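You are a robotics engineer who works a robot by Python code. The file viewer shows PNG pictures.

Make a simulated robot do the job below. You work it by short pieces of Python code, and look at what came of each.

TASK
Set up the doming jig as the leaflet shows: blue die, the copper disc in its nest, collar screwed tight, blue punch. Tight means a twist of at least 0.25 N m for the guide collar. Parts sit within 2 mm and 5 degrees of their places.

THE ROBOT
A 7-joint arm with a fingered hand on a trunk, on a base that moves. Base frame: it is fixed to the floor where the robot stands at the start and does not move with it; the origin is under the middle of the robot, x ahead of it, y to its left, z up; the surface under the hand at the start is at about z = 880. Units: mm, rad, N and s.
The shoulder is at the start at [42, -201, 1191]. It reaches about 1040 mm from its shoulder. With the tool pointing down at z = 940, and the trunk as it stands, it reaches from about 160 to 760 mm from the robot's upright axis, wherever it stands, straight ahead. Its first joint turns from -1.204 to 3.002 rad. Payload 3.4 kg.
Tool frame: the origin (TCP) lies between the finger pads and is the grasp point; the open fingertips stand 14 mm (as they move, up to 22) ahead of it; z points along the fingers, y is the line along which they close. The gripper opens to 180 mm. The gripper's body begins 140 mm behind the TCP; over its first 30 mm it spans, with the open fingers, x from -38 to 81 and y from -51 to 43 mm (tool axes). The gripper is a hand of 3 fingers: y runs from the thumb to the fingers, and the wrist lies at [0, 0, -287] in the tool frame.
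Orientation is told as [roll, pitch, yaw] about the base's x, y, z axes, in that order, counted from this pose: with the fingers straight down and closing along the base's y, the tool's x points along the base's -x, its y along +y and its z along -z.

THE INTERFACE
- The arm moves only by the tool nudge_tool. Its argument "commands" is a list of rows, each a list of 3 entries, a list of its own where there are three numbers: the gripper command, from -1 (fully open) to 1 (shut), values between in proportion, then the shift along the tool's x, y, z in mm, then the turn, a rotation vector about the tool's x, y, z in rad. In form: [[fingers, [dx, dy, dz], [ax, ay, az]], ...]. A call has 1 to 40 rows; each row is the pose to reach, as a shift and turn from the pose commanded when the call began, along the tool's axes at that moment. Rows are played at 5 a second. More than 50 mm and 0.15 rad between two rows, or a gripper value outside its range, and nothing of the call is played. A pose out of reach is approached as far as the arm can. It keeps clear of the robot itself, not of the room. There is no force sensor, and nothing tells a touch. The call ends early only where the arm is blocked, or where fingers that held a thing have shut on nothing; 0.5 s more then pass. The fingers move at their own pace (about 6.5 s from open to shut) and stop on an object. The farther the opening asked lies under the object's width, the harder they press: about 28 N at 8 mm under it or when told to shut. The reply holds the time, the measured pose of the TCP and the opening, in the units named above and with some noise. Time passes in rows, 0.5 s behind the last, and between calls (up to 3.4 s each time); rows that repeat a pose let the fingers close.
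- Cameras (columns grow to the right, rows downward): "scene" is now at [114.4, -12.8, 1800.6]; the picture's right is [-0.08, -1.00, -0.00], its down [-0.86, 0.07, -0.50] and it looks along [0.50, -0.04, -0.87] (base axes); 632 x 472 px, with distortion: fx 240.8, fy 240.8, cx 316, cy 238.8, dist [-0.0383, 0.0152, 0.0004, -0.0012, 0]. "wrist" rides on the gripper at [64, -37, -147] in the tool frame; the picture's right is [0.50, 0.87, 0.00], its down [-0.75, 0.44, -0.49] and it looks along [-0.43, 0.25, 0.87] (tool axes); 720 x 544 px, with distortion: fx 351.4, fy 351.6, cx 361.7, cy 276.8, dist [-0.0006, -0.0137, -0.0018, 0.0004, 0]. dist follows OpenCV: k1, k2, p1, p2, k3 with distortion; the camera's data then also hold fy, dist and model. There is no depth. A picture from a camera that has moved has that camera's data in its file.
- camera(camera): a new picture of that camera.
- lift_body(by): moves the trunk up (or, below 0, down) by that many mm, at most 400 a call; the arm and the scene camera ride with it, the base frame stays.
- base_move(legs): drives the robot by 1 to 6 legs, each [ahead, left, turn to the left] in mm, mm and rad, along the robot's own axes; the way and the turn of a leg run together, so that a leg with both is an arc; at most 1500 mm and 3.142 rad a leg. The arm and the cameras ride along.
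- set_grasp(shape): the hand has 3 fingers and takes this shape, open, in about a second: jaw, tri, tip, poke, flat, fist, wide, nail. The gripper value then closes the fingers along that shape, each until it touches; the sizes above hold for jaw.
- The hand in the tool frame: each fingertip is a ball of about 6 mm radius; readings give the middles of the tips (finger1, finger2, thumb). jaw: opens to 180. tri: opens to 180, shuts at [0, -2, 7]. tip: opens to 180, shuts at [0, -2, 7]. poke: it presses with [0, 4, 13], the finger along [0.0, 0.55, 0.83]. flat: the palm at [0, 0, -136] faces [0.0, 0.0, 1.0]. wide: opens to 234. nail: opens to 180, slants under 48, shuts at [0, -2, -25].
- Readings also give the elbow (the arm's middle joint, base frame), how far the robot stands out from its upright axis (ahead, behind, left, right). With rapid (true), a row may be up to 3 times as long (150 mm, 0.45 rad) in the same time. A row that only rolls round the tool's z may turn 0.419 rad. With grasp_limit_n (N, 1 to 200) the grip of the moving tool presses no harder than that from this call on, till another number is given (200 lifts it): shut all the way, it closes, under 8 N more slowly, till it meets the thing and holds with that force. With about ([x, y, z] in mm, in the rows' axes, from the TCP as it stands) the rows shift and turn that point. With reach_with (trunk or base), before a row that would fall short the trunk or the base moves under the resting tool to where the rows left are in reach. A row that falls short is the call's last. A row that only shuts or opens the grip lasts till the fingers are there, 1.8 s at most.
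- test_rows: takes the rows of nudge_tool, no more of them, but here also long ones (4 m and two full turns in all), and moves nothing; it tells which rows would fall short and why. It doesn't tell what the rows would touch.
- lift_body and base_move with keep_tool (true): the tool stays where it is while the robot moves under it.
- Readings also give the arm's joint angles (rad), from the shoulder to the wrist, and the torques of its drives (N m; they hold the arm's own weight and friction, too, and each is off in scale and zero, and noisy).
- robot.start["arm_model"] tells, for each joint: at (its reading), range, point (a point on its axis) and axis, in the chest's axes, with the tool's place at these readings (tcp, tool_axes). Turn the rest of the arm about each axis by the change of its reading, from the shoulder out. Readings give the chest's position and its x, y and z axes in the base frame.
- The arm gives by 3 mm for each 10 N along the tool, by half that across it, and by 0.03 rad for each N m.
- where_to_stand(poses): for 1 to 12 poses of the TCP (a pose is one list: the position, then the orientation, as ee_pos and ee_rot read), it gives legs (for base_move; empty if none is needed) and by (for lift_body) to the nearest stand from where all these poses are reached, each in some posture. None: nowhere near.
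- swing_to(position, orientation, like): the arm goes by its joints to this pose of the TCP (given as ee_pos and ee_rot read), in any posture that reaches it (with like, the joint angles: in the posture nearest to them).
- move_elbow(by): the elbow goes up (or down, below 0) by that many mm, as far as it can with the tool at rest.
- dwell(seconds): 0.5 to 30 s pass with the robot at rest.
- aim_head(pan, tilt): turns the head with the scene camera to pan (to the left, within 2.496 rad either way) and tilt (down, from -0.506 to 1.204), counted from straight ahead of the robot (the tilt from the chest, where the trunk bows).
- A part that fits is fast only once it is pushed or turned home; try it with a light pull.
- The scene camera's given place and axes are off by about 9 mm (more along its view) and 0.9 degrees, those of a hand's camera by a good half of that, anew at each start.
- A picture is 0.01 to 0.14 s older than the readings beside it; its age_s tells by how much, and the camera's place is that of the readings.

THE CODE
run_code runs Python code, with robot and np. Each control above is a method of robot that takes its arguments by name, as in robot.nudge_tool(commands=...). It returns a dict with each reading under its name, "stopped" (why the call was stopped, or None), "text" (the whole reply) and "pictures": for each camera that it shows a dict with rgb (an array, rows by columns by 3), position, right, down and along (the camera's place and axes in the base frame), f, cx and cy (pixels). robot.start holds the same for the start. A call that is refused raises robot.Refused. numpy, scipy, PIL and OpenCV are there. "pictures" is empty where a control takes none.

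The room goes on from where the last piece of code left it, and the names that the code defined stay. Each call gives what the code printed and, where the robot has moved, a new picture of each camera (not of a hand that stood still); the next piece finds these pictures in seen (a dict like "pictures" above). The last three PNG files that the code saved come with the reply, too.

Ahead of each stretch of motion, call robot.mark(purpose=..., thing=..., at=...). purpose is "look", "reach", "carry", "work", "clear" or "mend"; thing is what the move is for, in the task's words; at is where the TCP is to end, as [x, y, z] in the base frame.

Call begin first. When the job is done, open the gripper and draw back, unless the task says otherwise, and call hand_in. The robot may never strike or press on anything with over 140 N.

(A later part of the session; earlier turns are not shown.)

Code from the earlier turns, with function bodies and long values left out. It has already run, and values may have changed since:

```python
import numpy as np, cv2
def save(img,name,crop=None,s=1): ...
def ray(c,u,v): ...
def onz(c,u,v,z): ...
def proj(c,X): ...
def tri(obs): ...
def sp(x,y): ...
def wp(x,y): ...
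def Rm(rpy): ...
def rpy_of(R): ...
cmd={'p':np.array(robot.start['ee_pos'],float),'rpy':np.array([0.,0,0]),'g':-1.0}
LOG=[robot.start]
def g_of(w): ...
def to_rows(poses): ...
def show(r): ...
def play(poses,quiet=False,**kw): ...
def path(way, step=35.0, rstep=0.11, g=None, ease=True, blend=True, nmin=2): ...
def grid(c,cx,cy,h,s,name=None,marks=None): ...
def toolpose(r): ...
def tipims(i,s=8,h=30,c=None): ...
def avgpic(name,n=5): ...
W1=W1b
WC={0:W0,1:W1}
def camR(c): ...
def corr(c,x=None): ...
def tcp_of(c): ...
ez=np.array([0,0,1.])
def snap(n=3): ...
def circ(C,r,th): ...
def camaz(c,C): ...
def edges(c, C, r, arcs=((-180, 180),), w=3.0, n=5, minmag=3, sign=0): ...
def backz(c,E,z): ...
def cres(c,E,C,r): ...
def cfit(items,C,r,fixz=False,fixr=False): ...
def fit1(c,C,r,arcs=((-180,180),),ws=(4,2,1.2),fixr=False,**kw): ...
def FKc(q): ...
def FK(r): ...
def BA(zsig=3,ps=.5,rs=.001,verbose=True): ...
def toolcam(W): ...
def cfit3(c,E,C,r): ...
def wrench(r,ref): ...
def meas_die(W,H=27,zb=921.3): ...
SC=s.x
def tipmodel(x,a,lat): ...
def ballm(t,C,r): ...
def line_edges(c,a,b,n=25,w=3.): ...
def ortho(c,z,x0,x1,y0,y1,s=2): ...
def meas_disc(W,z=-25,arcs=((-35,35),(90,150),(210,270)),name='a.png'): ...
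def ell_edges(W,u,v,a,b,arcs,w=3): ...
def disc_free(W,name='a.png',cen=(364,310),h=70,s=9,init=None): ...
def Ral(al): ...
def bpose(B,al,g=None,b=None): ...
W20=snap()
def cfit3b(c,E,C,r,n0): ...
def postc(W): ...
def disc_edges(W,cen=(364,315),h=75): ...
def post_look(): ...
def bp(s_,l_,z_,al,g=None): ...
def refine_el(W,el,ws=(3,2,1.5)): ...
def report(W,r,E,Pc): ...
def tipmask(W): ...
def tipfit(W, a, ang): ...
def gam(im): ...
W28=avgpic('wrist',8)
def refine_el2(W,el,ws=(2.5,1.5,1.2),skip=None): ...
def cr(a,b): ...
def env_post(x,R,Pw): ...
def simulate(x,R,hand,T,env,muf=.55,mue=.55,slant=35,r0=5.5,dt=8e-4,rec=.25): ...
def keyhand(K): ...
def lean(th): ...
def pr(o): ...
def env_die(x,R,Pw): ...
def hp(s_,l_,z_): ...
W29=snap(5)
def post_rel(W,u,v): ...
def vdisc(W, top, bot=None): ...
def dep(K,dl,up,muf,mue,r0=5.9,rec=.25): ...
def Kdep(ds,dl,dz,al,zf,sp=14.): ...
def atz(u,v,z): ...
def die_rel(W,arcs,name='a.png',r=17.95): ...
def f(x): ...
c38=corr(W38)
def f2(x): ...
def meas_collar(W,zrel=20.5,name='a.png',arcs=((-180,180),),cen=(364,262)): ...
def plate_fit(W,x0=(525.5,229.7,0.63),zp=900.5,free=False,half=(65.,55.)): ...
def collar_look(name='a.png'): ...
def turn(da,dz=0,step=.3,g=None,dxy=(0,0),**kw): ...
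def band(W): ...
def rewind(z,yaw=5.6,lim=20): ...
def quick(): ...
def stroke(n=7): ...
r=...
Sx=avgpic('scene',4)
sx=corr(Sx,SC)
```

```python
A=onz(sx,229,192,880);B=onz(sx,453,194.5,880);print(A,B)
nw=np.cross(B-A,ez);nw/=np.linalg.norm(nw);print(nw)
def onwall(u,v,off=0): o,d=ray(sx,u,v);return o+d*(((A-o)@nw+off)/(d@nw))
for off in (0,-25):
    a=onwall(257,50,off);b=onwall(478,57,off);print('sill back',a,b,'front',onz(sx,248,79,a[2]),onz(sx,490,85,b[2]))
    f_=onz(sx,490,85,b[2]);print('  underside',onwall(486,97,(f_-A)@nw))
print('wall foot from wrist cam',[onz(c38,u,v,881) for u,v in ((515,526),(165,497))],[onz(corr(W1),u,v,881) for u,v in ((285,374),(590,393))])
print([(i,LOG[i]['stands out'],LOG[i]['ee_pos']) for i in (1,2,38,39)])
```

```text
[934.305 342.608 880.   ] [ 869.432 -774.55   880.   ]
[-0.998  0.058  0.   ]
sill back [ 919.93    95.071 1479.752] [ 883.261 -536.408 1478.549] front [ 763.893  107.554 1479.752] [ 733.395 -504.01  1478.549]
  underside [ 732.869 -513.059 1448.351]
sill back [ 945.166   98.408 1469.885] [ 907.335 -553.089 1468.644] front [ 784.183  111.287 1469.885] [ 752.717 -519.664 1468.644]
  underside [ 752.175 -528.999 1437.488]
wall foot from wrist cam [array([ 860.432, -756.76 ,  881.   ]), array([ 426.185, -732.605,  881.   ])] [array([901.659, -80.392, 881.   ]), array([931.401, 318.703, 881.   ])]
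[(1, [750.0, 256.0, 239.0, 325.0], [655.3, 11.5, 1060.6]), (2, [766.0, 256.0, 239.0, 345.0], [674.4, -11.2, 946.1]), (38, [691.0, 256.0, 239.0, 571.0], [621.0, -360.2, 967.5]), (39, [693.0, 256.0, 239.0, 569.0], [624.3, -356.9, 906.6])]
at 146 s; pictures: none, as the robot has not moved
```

```python
print(cmd)
print(LOG[-1]['text'] if isinstance(LOG[-1],dict) else LOG[-1])
from PIL import Image
s=robot.camera(camera='scene'); w=robot.camera(camera='wrist')
Image.fromarray(s['pictures']['scene']['rgb']).resize((1264,944),Image.LANCZOS).save('s.png')
Image.fromarray(w['pictures']['wrist']['rgb']).save('w.png')
print(s['text'])
```

```text
{'p': array([525.9, 228. , 932.6]), 'rpy': array([0.   , 0.   , 2.103]), 'g': 1.0}
time: 145.6
ee_pos: [525.7, 229.3, 933.7]
ee_rot: [0.003, -0.002, 2.123]
width: 54.0
shape: jaw
fingertips: [[27.5, 15.2, 7.2], [-27.0, 17.8, 7.0], [-0.9, -31.6, 6.1]]
joint angles: [1.709, -0.154, -1.583, 1.021, -1.506, 1.588, 0.625]
joint torques: [23.77, -1.82, 8.44, 0.85, 1.64, -0.14, 0.56]
elbow: [417.3, -110.1, 1217.7]
joints allow a turn about the tool's z of: [2.269, -3.491]
trunk travel left (down, up): [-299.0, 244.0]
robot x, y, heading: [-4.4, -0.6, -0.002]
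stands out: [634.0, 256.0, 278.0, 269.0]
chest position: [27.0, -1.8, 1192.8]
chest axes: [[0.9971, 0.0, -0.0767], [0.0, 1.0, 0.0009], [0.0767, -0.0009, 0.9971]]
head pan, tilt: [-0.08, 1.045]
taken
at 146 s; pictures: s.png, w.png
```

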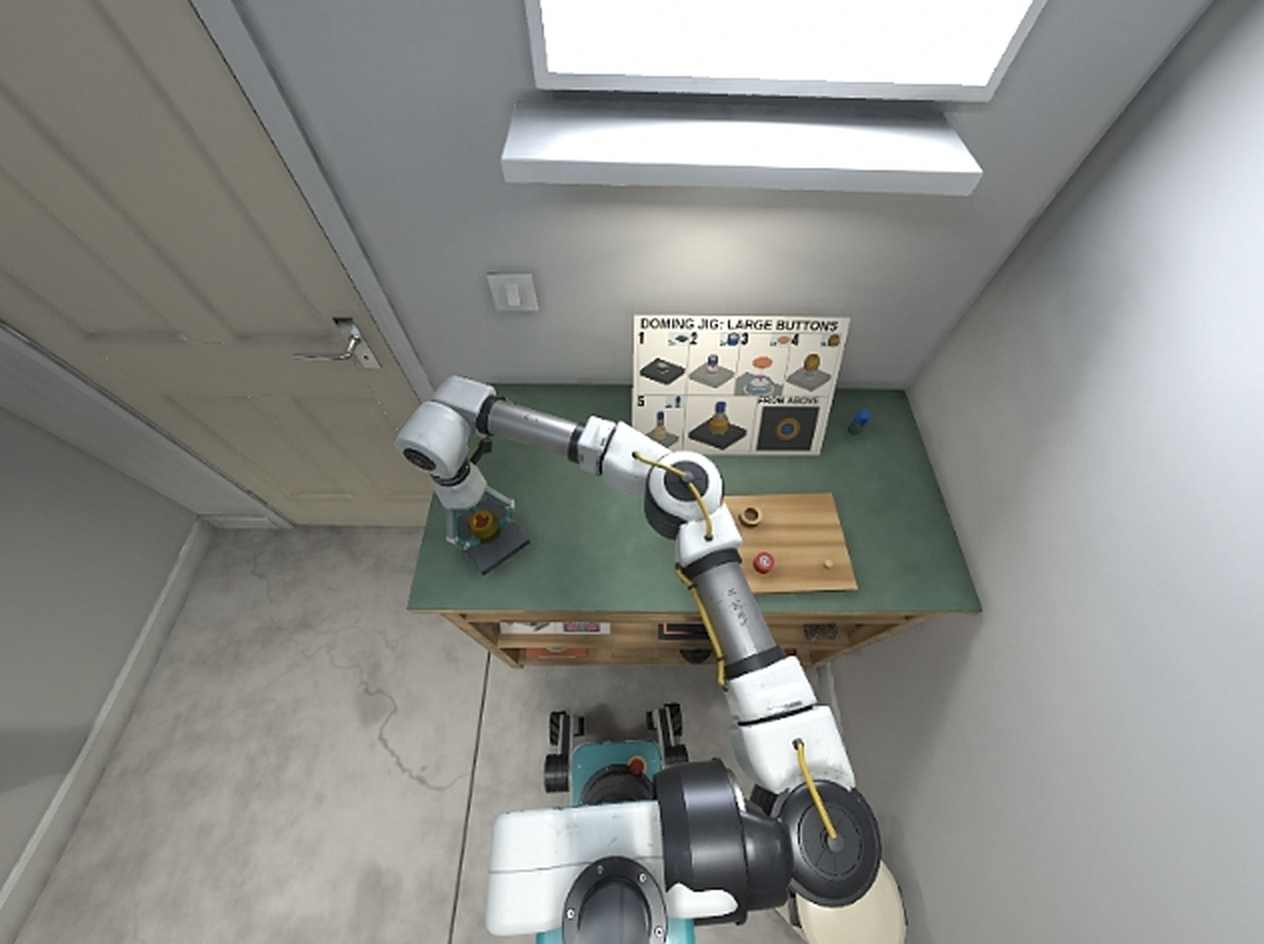

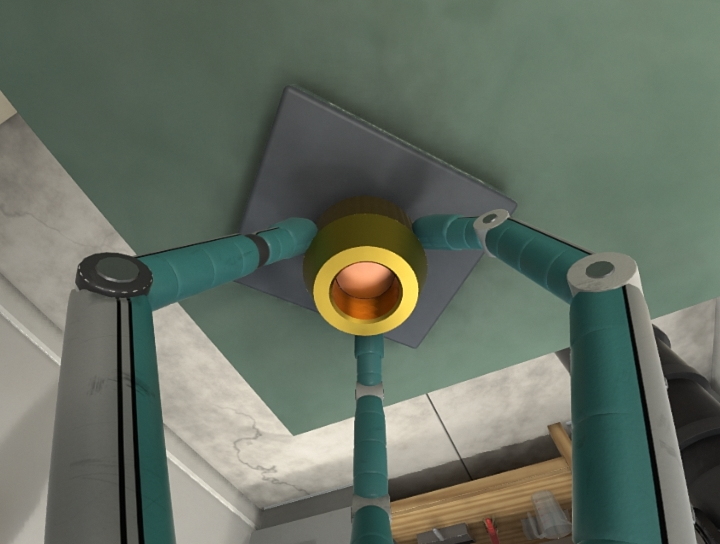

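```python
S=avgpic('scene',6);S_pre=S
grid(S,420,212,30,14,'a.png');grid(S,372,195,60,8,'b.png')
r0=cmd['rpy'].copy();p0=cmd['p'].copy()
P1=path([(p0+[0,0,55],r0),(p0+[0,0,97],r0),((545,-230,1030),r0),((604,-520,1020),(0,0,2.094))],step=42,g=g_of(70))
print(len(P1));
for p,r,g in P1[:9]: print(np.round(p,1))
print(robot.test_rows(commands=to_rows(P1))['text'])
cs=corr(S,SC)
for u,v in [(204,304),(490,305)]: print(onz(cs,u,v,881))
```

```text
22
[525.9 228.  946.5]
[525.9 228.  974.3]
[ 526.1  223.9 1013.8]
[ 527.8  183.6 1023.2]
[ 529.5  142.1 1026.5]
[ 531.2  100.4 1028.4]
[ 533.    58.7 1029.3]
[ 534.7   17.  1029.8]
[ 536.4  -24.7 1029.8]
every row is in reach
fingertips at the last pose, as now bent (base frame): [[603.0, -549.0, 1015.0], [573.0, -504.0, 1015.0], [630.0, -502.0, 1016.0]]
[386.541 373.771 881.   ]
[ 314.412 -724.211  881.   ]
at 146 s; pictures: scene, wrist, a.png, b.png
```

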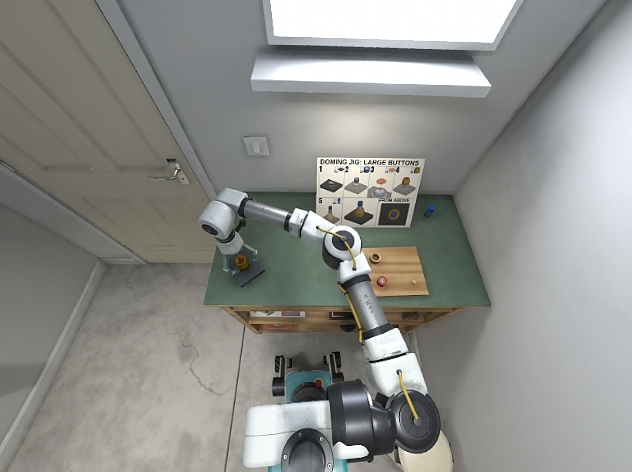

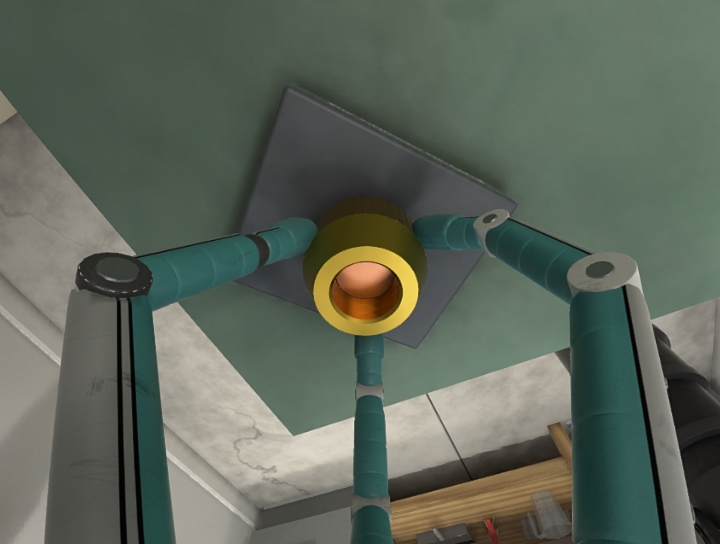

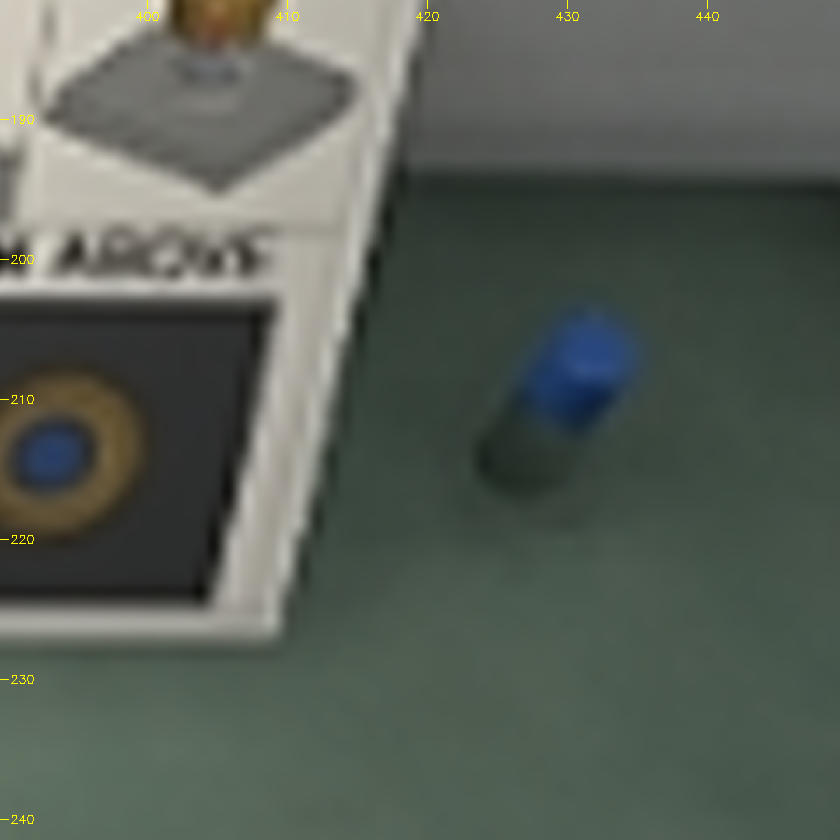

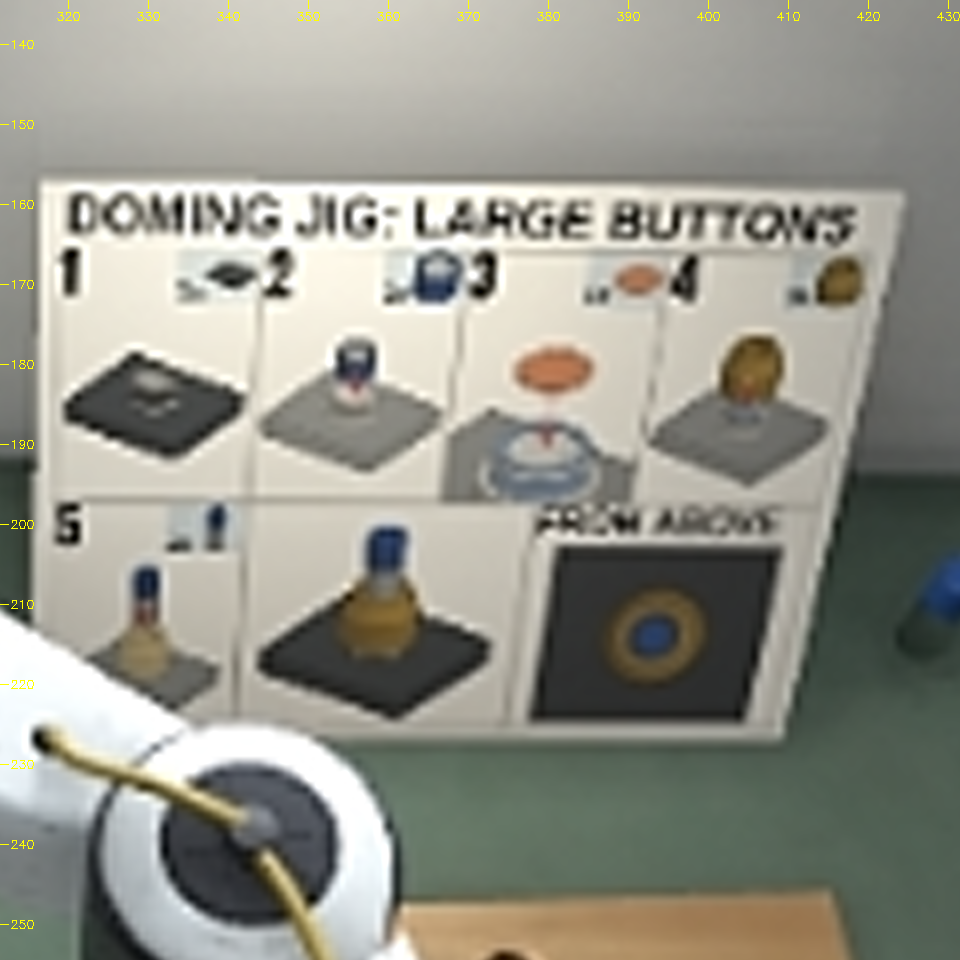

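```python
robot.mark(purpose='clear',thing='guide collar',at=[526,228,933])
r=play([(p0,r0,g_of(70))]*2)
W=snap(3);Image.fromarray(W['rgb']).save('w.png')
print(plate_fit(W))
```

```text
LOG 78 cmd [525.9 228.  932.6] [0.    0.    2.103] 0.222 pics []
  stopped None
  time 147.0
  ee_pos [524.8, 229.4, 933.9]
  ee_rot [0.003, -0.003, 2.103]
  width 70.0
  fingertips [[36.3, 20.2, 6.9], [-36.4, 21.0, 7.1], [-0.4, -41.4, 8.4]]
  joint angles [1.709, -0.152, -1.581, 1.025, -1.504, 1.588, 0.646]
  joint torques [24.4, -0.23, 7.8, -0.14, 0.83, -0.13, 0.03]
  elbow [416.5, -110.4, 1214.6]
  robot x, y, heading [-4.4, -0.6, -0.002]
  chest position [26.5, -1.6, 1192.8]
view 78 tcp from cam [524.719 229.229 935.862] [ 0.002 -0.003  2.102] minus cmd [-1.181  1.229  3.262] [ 0.001  0.003 -0.   ]
(array([524.637, 229.916,   0.629,  65.534,  55.544]), array([14, 10, 19, 11]), 0.16)
at 147 s; pictures: scene, wrist, w.png
```

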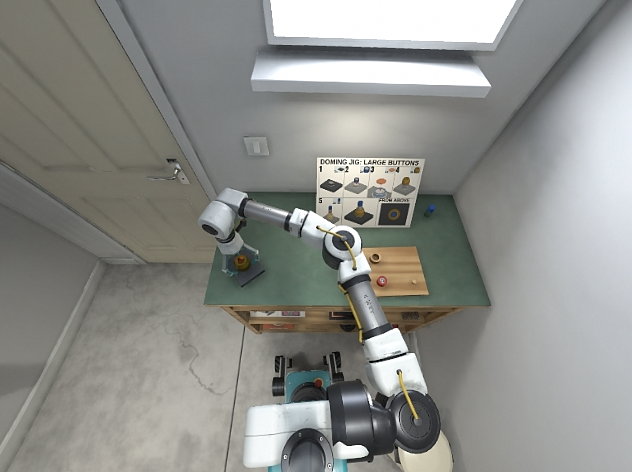

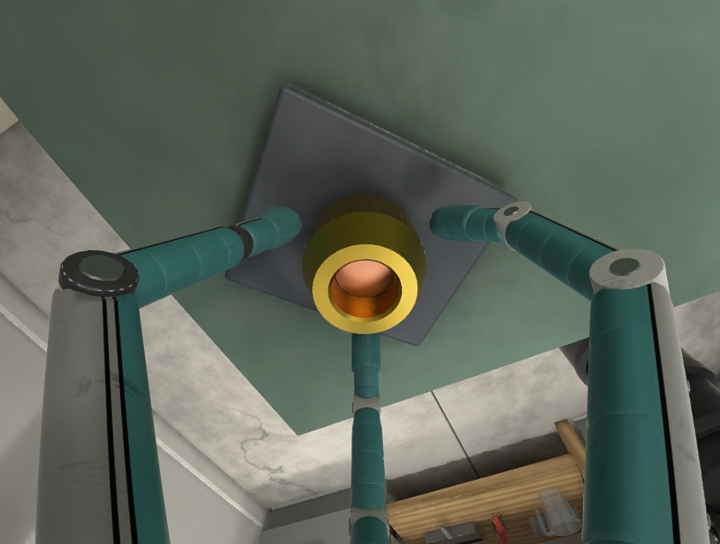

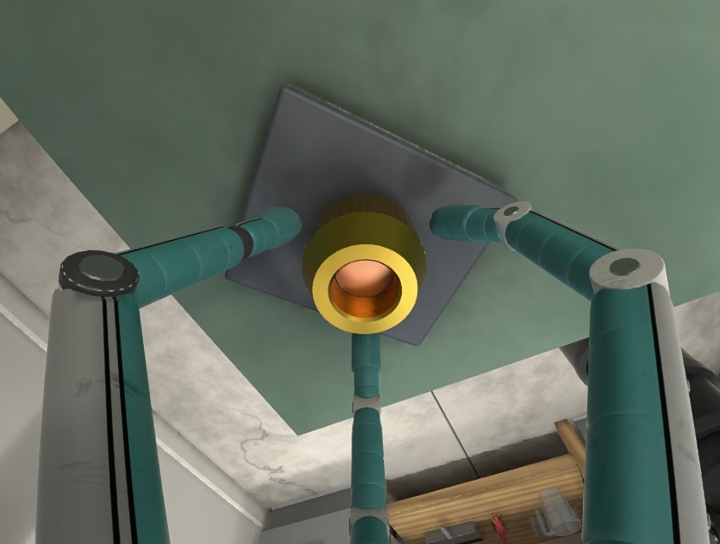

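```python
robot.mark(purpose='reach',thing='blue punch',at=[604,-520,1020])
P1=[(p,r_,g_of(70) if i<4 else g_of(52)) for i,(p,r_,g) in enumerate(P1)]
r=play(P1)
W=snap(3);S=avgpic('scene',6);S_b0=S
grid(S,345,365,70,7,'a.png')
cs=corr(S,SC)
```

```text
LOG 79 cmd [ 604. -520. 1020.] [0.    0.    2.094] 0.422 pics []
  stopped None
  time 152.2
  ee_pos [602.9, -519.1, 1021.9]
  ee_rot [0.001, 0.002, 2.093]
  width 53.1
  fingertips [[28.5, 15.6, 7.3], [-28.6, 16.2, 7.6], [-0.3, -31.5, 6.4]]
  joint angles [1.796, 1.065, -1.449, 1.004, -1.653, 1.822, -0.592]
  joint torques [19.82, -4.81, 7.71, 1.2, 0.91, -0.14, -0.06]
  elbow [251.2, -523.3, 1228.0]
  robot x, y, heading [-4.4, -0.6, -0.002]
  chest position [26.2, -6.0, 1191.7]
view 79 tcp from cam [ 603.72  -519.43  1022.077] [0.003 0.    2.093] minus cmd [-0.28   0.57   2.077] [-0.002  0.002 -0.001]
at 152 s; pictures: scene, wrist, a.png
```

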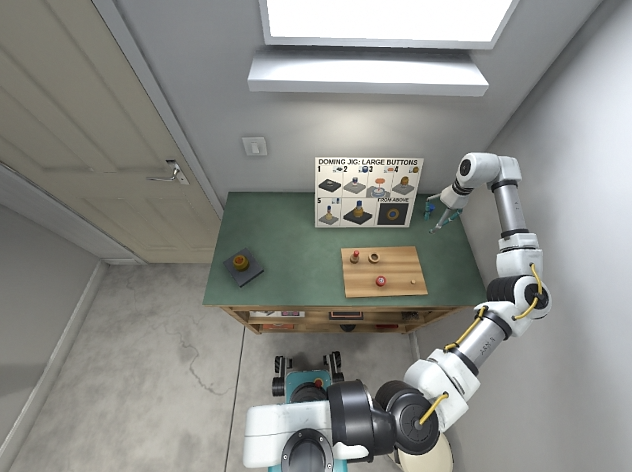

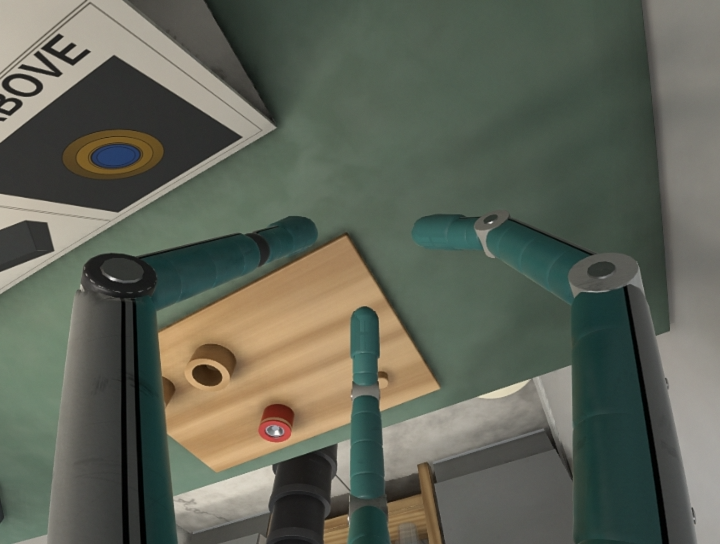

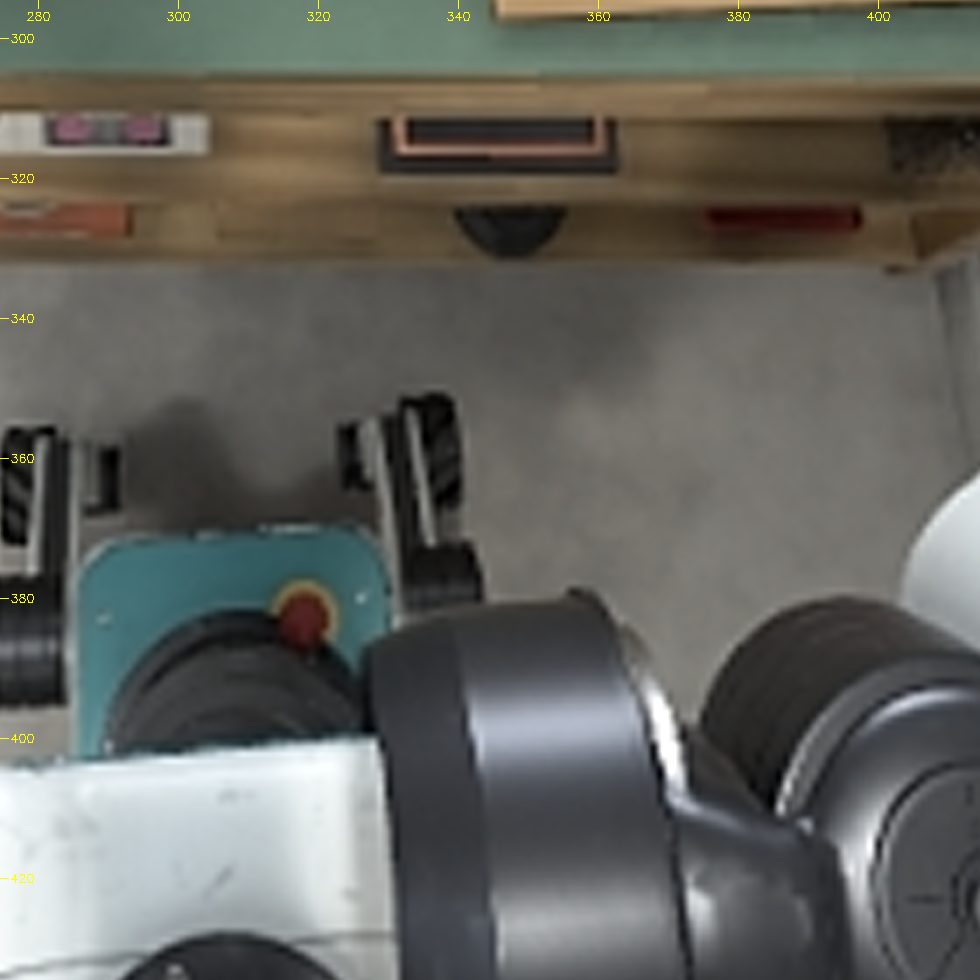

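```python
c=corr(W)
for u,v in [(643,0),(668,330),(277,126),(440,403),(200,489)]: print('w',(u,v),onz(c,u,v,881))
print('elbow edge',onz(cs,551,298,1240),onz(cs,543,255,1250),'wrist',onz(cs,521,170,1310),'elbow proj',proj(cs,r['elbow']))
for u,v,z in [(337,351,80),(337,351,120),(403,333,0),(340,332,100),(340,332,200)]: print((u,v,z),onz(cs,u,v,z))
print(r['stands out'])
grid(S,490,270,130,4,'a.png')
```

```text
w (643, 0) [ 618.343 -744.38   881.   ]
w (668, 330) [ 313.176 -720.791  881.   ]
w (277, 126) [ 677.064 -488.239  881.   ]
w (440, 403) [ 337.142 -470.645  881.   ]
w (200, 489) [ 349.063 -102.576  881.   ]
elbow edge [ 244.006 -605.46  1240.   ] [ 352.528 -638.115 1250.   ] wrist [ 596.893 -657.029 1310.   ] elbow proj [[513.971 298.675]]
(337, 351, 80) [ 257.922 -196.209   80.   ]
(337, 351, 120) [ 254.754 -192.077  120.   ]
(403, 333, 0) [ 347.916 -686.503    0.   ]
(340, 332, 100) [ 371.006 -226.51   100.   ]
(340, 332, 200) [ 356.303 -214.267  200.   ]
[691.0, 256.0, 239.0, 627.0]
at 152 s; pictures: a.png
```

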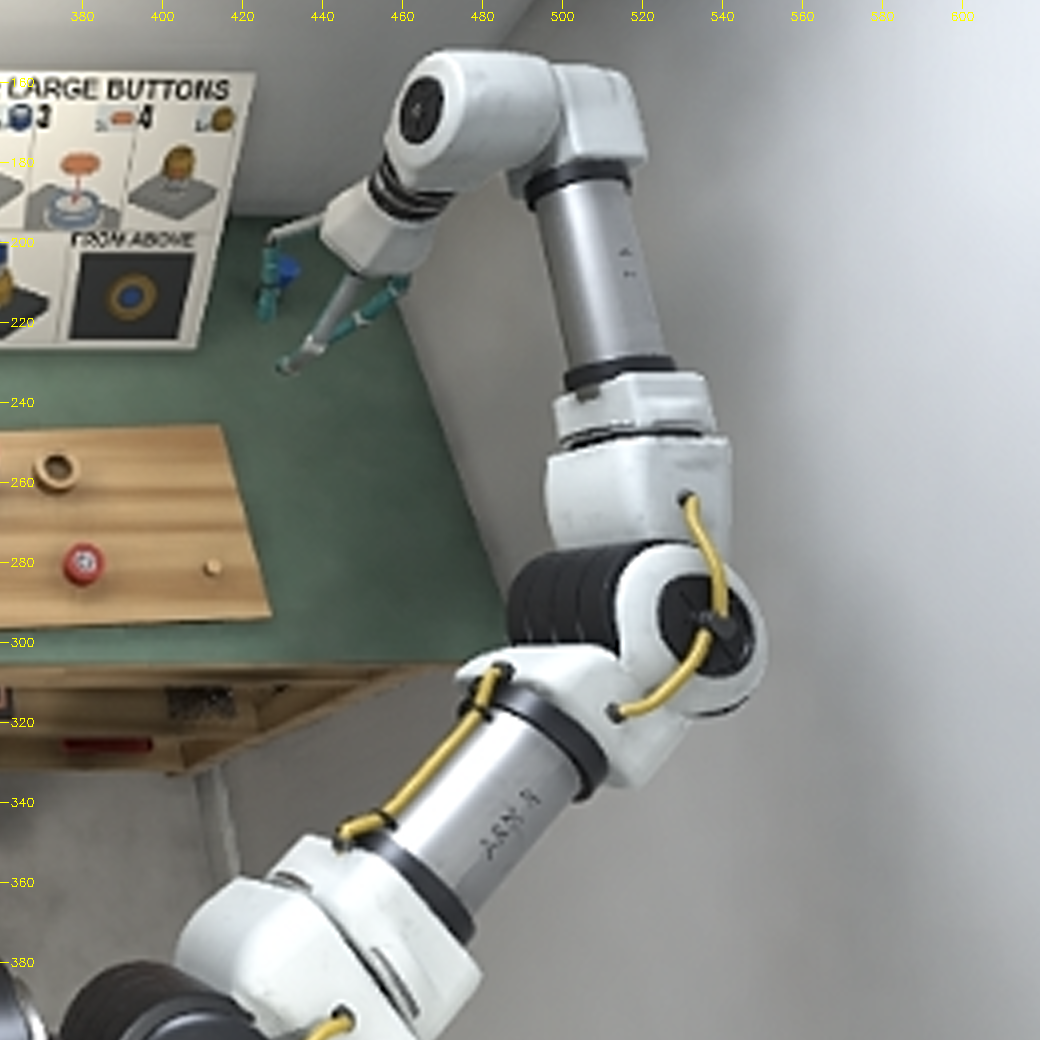

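```python
robot.mark(purpose='reach',thing='blue punch',at=[672,-588,1020])
rb0=r
rb=robot.base_move(legs=[[68,-68,0]])
print(rb['text'])
LOG.append(rb)
```

```text
time: 153.9
ee_pos: [670.8, -585.7, 1021.2]
ee_rot: [-0.002, -0.004, 2.093]
width: 53.1
shape: jaw
fingertips: [[28.5, 15.6, 7.3], [-28.6, 16.2, 7.6], [-0.3, -31.5, 6.4]]
joint angles: [1.796, 1.063, -1.449, 0.998, -1.651, 1.824, -0.593]
joint torques: [19.97, -4.8, 7.73, 1.35, 0.9, -0.19, 0.02]
elbow: [320.3, -587.1, 1227.5]
trunk travel left (down, up): [-299.0, 244.0]
robot x, y, heading: [67.2, -66.9, 0.002]
stands out: [692.0, 288.0, 268.0, 627.0]
chest position: [92.0, -74.9, 1192.5]
chest axes: [[0.9971, 0.0014, -0.0763], [-0.0009, 1.0, 0.0064], [0.0763, -0.0063, 0.9971]]
head pan, tilt: [-0.08, 1.045]
at 154 s; pictures: scene, wrist
```

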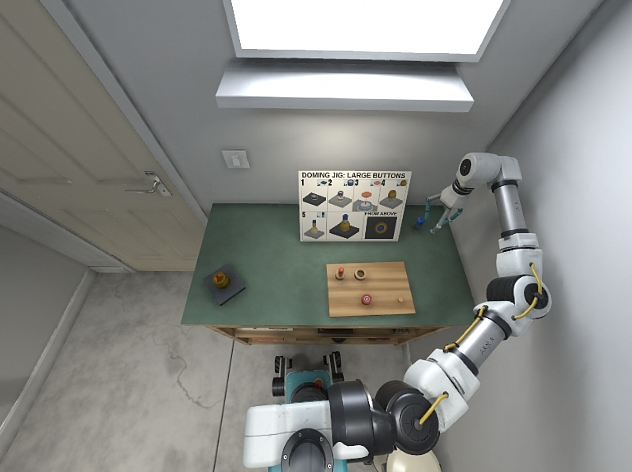

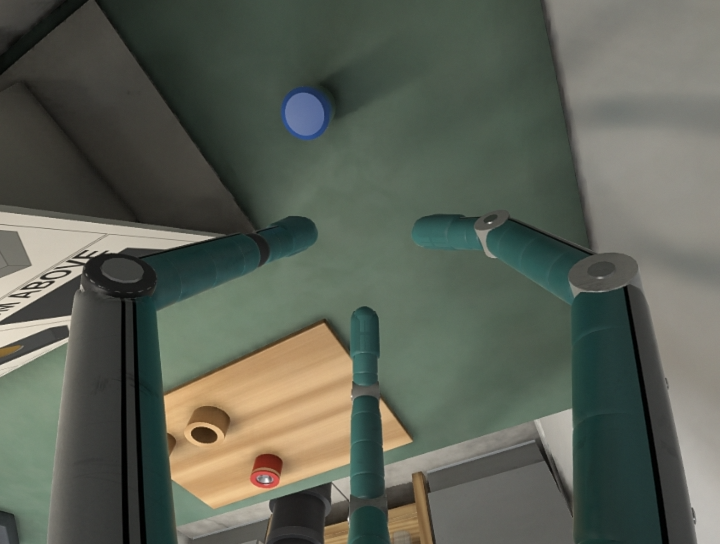

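```python
W79=WC[79]
cmd.update(p=np.array([671.5,-586.5,1020.]),rpy=np.array([0,0,2.095]))
rb['cmd']=dict(cmd)
W=snap(5);W80=W;c=corr(W);S=avgpic('scene',6);cs=corr(S,SC)
print('board corner',onz(c,325,320,893),onz(c,412,441,893),onz(c,208,508,893))
c79=corr(W79);print('before',onz(c79,346,234,893),onz(c79,440,388,893),onz(c79,217,472,893))
Ct=onz(c,307,113,948);print(Ct)
print(tri([(c,307,113),(corr(S_pre,SC),431.8,206.3)]))
grid(gam(W['rgb']) if False else W,310,110,45,10,'a.png');grid(S,420,222,25,16,'b.png')
```

```text
view 80 tcp from cam [ 670.388 -586.39  1021.589] [ 0.003 -0.003  2.093] minus cmd [-1.112  0.11   1.589] [ 0.001  0.004 -0.002]
board corner [ 581.091 -492.702  893.   ] [ 373.04  -483.572  893.   ] [ 385.574 -161.897  893.   ]
before [ 580.199 -490.246  893.   ] [ 373.025 -484.003  893.   ] [ 380.677 -168.712  893.   ]
[ 739.458 -589.955  948.   ]
(array([ 741.571, -589.306,  955.926]), [2.8, 2.8])
at 154 s; pictures: a.png, b.png
```

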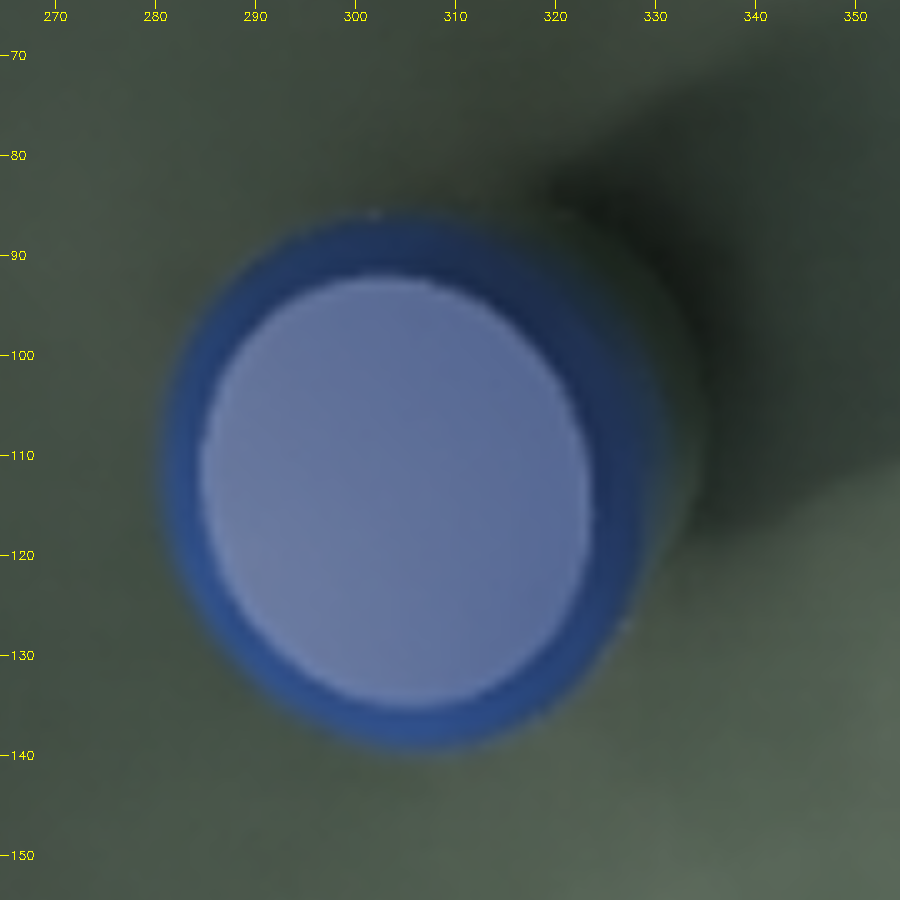

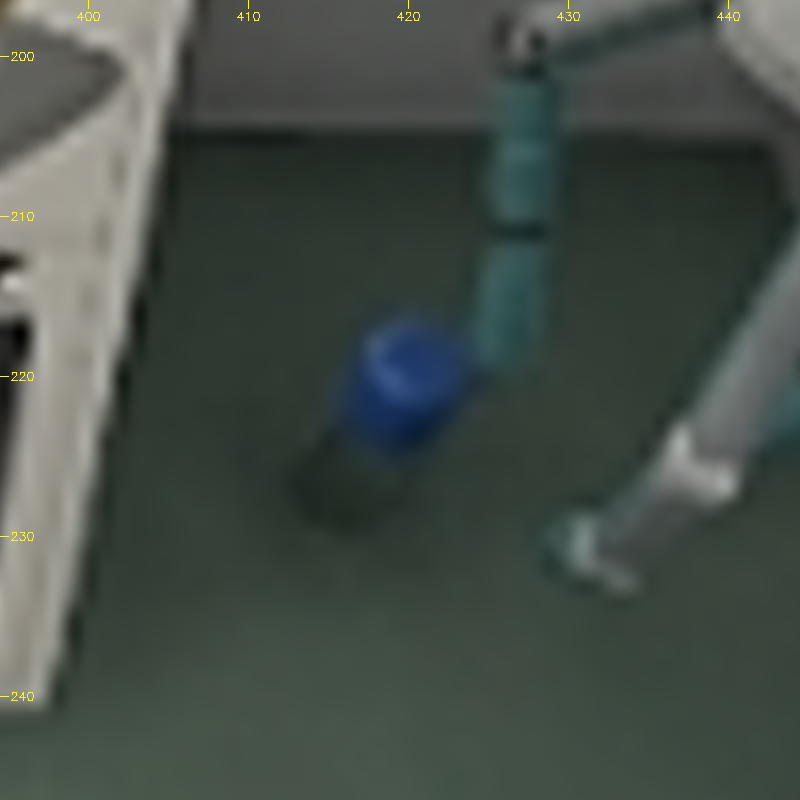

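```python
C0=onz(c,304,113.5,952)
Ca,ra,e,E80=fit1(c,C0,10.8,ws=(3,1.5,1),sign=-1);print(Ca,ra,e,len(E80))
Cb,rb_,e,Eb=fit1(c,Ca-[0,0,2.5],13.3,arcs=((70,290),),ws=(3,1.5,1));print(Cb,rb_,e,len(Eb))
for z in (881,886,892):
    Cc,rc_,e,Ec=fit1(c,np.r_[Ca[:2],z],13.0,arcs=((-65,65),),ws=(2,1.2),minmag=1.5);print(Cc,rc_,e,len(Ec))
PUN=Ca.copy()
r0=cmd['rpy'].copy()
tg=np.r_[PUN[0]+0.7,PUN[1]-0.5,985]
P2=path([(np.r_[tg[0]-8,tg[1],1008],r0),(tg,r0)],step=25)
print([np.round(p[0],1) for p in P2])
print(robot.test_rows(commands=to_rows(P2+[(np.r_[tg[:2],940],r0,cmd['g'])]))['text'])
```

```text
[ 739.727 -588.891  952.   ] 10.936988570701885 0.08822799651584819 72
[ 739.736 -588.898  949.5  ] 13.627445983187664 0.013246674594129409 44
[ 739.738 -587.925  881.   ] 13.875236524509967 0.14709970262757918 24
[ 739.7   -588.705  886.   ] 13.509222902756038 0.14350333835146523 24
[ 739.729 -589.36   892.   ] 13.314057277503833 0.18464110765971653 24
[array([ 678.3, -586.8, 1018.7]), array([ 691.9, -587.5, 1016. ]), array([ 712.2, -588.4, 1011.4]), array([ 731. , -589.2, 1003.2]), array([ 738.1, -589.4,  991.5]), array([ 740.4, -589.4,  985. ])]
every row is in reach
fingertips at the last pose, as now bent (base frame): [[740.0, -620.0, 935.0], [712.0, -572.0, 935.0], [767.0, -572.0, 935.0]]
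at 154 s; pictures: scene, wrist
```

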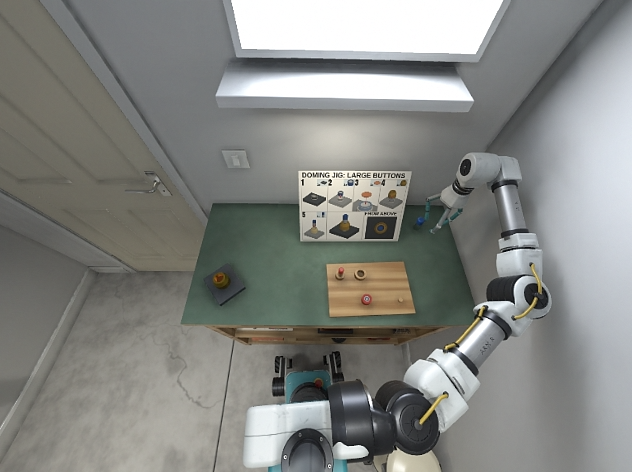

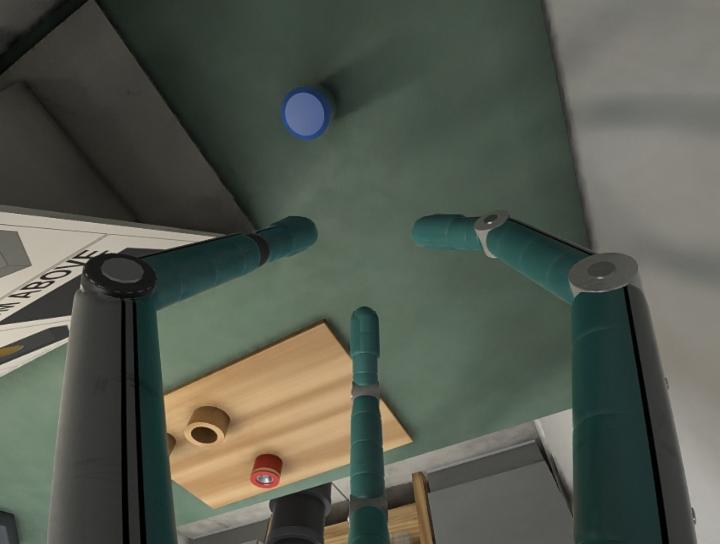

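```python
tg=np.r_[PUN[0]+0.7,PUN[1]-0.5,970]
robot.mark(purpose='reach',thing='blue punch',at=[float(x) for x in tg])
P2=path([(np.r_[tg[0],tg[1],1005],r0),(tg,r0)],step=25,g=g_of(46))
r=play(P2)
W=snap(5);W81=W;c=corr(W)
q=proj(c,PUN)[0];print(q)
grid(W,q[0],q[1]-15,70,7,'a.png',marks=proj(c,circ(PUN,ra,np.linspace(0,6.28,40))))
```

```text
LOG 81 cmd [ 740.427 -589.391  970.   ] [0.    0.    2.095] 0.489 pics []
  stopped None
  time 156.3
  ee_pos [738.9, -588.7, 973.3]
  ee_rot [0.0, -0.002, 2.095]
  width 44.9
  fingertips [[25.1, 13.8, 7.4], [-26.7, 15.4, 6.1], [0.4, -29.5, 6.7]]
  joint angles [1.724, 0.859, -1.457, 0.641, -1.684, 1.714, -0.745]
  joint torques [24.1, -2.23, 5.45, 1.79, 0.85, -0.08, -0.01]
  elbow [384.1, -537.5, 1216.6]
  robot x, y, heading [67.3, -66.4, 0.002]
  chest position [91.8, -74.0, 1192.6]
view 81 tcp from cam [ 738.365 -588.94   972.775] [ 0.004 -0.003  2.093] minus cmd [-2.062  0.451  2.775] [ 0.001  0.005 -0.002]
[362.267 248.893]
at 156 s; pictures: scene, wrist, a.png
```

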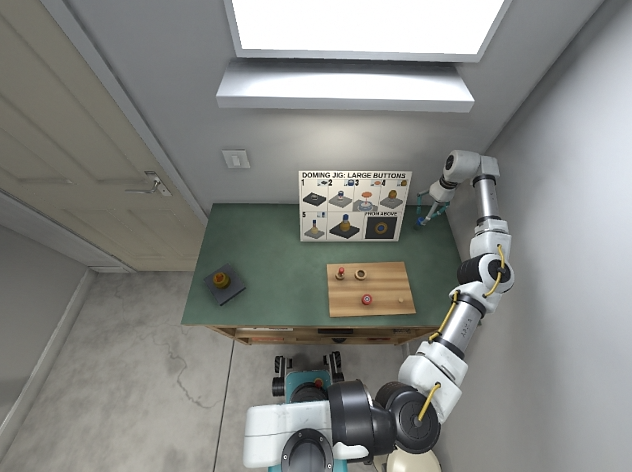

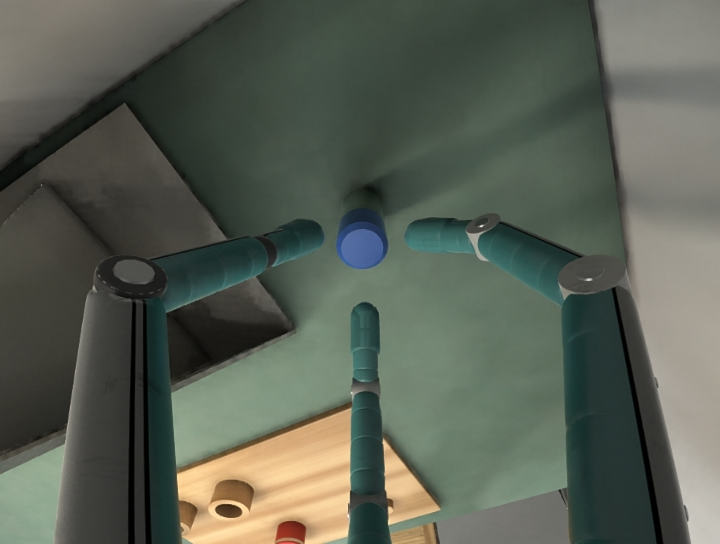

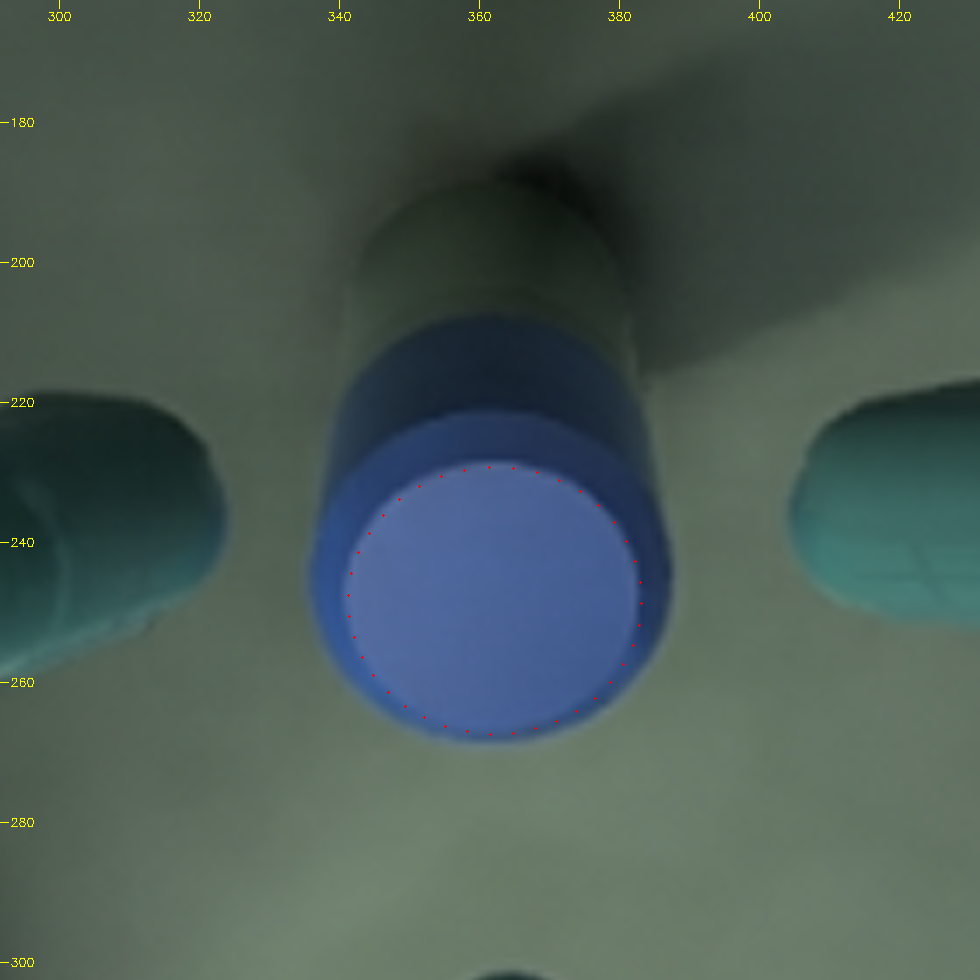

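```python
C1,r1,e,E81=fit1(c,PUN,ra,ws=(2,1.2,1),sign=-1,minmag=1.5);print(C1,r1,e,len(E81))
Cj,rj,e=cfit([(corr(W80),E80),(c,E81)],C1,r1);print('joint',Cj,rj,e)
C1,r1,e,E81=fit1(c,Cj,rj,ws=(1.2,1),sign=-1,minmag=1.5);print(C1,r1,e)
Cb,rb_,e,Eb=fit1(c,C1-[0,0,2.6],13.5,ws=(2,1.2,1),minmag=1.5);print('shoulder',Cb,rb_,e,len(Eb))
az=camaz(c,C1);nd=np.array([np.cos(az),np.sin(az),0])
for z in range(880,953,4): print(z,np.round(proj(c,np.r_[C1[:2],z]+13.45*nd)[0],1),end='; ')
pt,Rt=tcp_of(W);print('\ntcp',pt,'punch-tcp',C1-pt)
im=np.clip((W['rgb'].astype(float)-10)*2.4,0,255).astype(np.uint8)
grid(im,362,215,40,12,'a.png')
# the centre of the three-finger grip in earlier grasps
for i,l in enumerate(LOG):
    if l.get('cmd',{}).get('g',0)>.95 and l['shape']=='jaw' and l['width']>20 and i<25:
        T=np.array(l['fingertips'])[:,:2];A=np.c_[2*T,np.ones(3)];x=np.linalg.solve(A,(T**2).sum(1));print(i,l['width'],x[:2],np.sqrt(x[2]+x[:2]@x[:2]))
```

```text
[ 740.2   -588.866  952.   ] 10.951956742929328 0.10208776557160498 72
joint [ 739.737 -588.658  950.88 ] 11.009140533791381 0.09630515787625452
[ 739.743 -588.608  950.88 ] 11.025662324489335 0.10139082779750139
shoulder [ 739.905 -588.701  948.28 ] 13.773508444140692 0.10134312748280963 68
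880 [360.6 186.2]; 884 [360.7 187.8]; 888 [360.7 189.5]; 892 [360.7 191.2]; 896 [360.8 192.9]; 900 [360.8 194.7]; 904 [360.8 196.6]; 908 [360.9 198.5]; 912 [360.9 200.5]; 916 [360.9 202.6]; 920 [361.  204.7]; 924 [361. 207.]; 928 [361.1 209.2]; 932 [361.1 211.6]; 936 [361.1 214.1]; 940 [361.2 216.6]; 944 [361.2 219.2]; 948 [361.3 222. ]; 952 [361.3 224.8]; 
tcp [ 738.365 -588.94   972.775] punch-tcp [  1.378   0.331 -21.895]
4 32.5 [ 1.752 -0.314] 21.449505342263983
5 33.9 [ 2.947 -0.316] 21.572831757342673
6 33.9 [ 1.852 -0.872] 20.90207753136519
7 33.9 [ 1.644 -0.977] 20.78003362714118
8 33.7 [ 1.644 -0.977] 20.78003362714118
9 33.8 [ 1.647 -1.176] 20.88870565687601
10 34.3 [ 1.635 -1.183] 20.881607487212282
at 156 s; pictures: a.png
```

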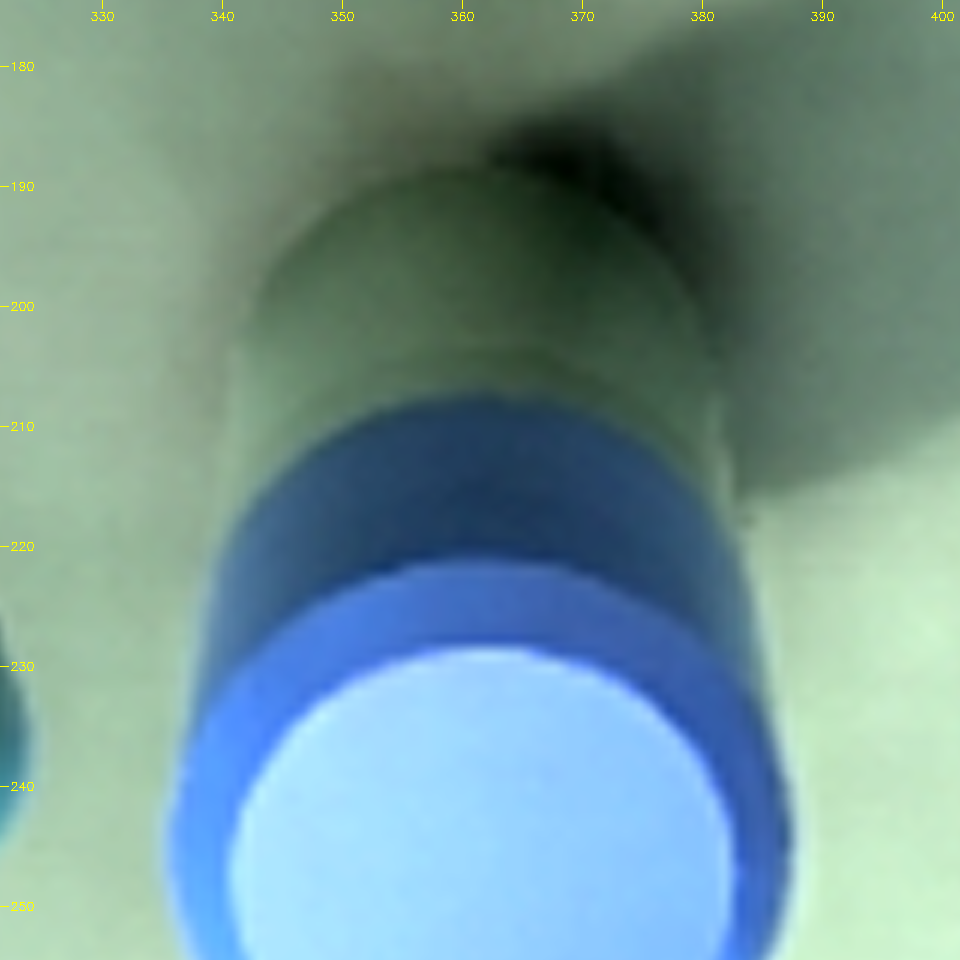

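```python
PUN=C1.copy();RT=r1
tg=np.r_[cmd['p'][:2]+(C1-pt)[:2],941.]
robot.mark(purpose='reach',thing='blue punch',at=[float(x) for x in tg])
r=play(path([(tg,r0)],step=15,g=g_of(38)))
W=snap(5);c=corr(W)
C2,r2,e,E=fit1(c,PUN,RT,ws=(3,1.5,1),sign=-1,minmag=1.5);print(C2,r2,e)
C2b,_,e=cfit([(c,E)],C2,RT,fixr=True);pt,Rt=tcp_of(W);print(C2b,'punch-tcp',C2-pt,C2b-pt,'tool',Rt.T@(C2-pt))
T=np.array(r['fingertips'])[:,:2];A=np.c_[2*T,np.ones(3)];x=np.linalg.solve(A,(T**2).sum(1));print('finger centre',x[:2])
q=proj(c,C2)[0];grid(W,q[0],q[1]-30,80,6,'a.png')
```

```text
LOG 82 cmd [ 741.805 -589.059  941.   ] [0.    0.    2.095] 0.578 pics []
  stopped None
  time 157.6
  ee_pos [740.1, -589.1, 943.9]
  ee_rot [0.0, -0.002, 2.095]
  width 36.3
  fingertips [[22.0, 13.5, 7.3], [-22.5, 12.1, 7.2], [-0.8, -25.3, 7.9]]
  joint angles [1.677, 0.862, -1.454, 0.651, -1.676, 1.672, -0.74]
  joint torques [23.18, -0.99, 5.69, 1.78, 0.86, -0.21, 0.02]
  elbow [383.8, -540.0, 1204.1]
  robot x, y, heading [67.2, -66.4, 0.002]
  chest position [91.8, -74.1, 1192.6]
view 82 tcp from cam [ 741.101 -588.218  944.57 ] [ 0.003 -0.002  2.095] minus cmd [-0.704  0.841  3.57 ] [0.001 0.004 0.   ]
[ 740.855 -588.778  950.88 ] 11.006874681641754 0.0714100034218191
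[ 740.737 -588.715  950.641] punch-tcp [-0.246 -0.56   6.31 ] [-0.365 -0.497  6.071] tool [ 0.347  0.513 -6.309]
finger centre [0.145 0.244]
at 158 s; pictures: scene, wrist, a.png
```

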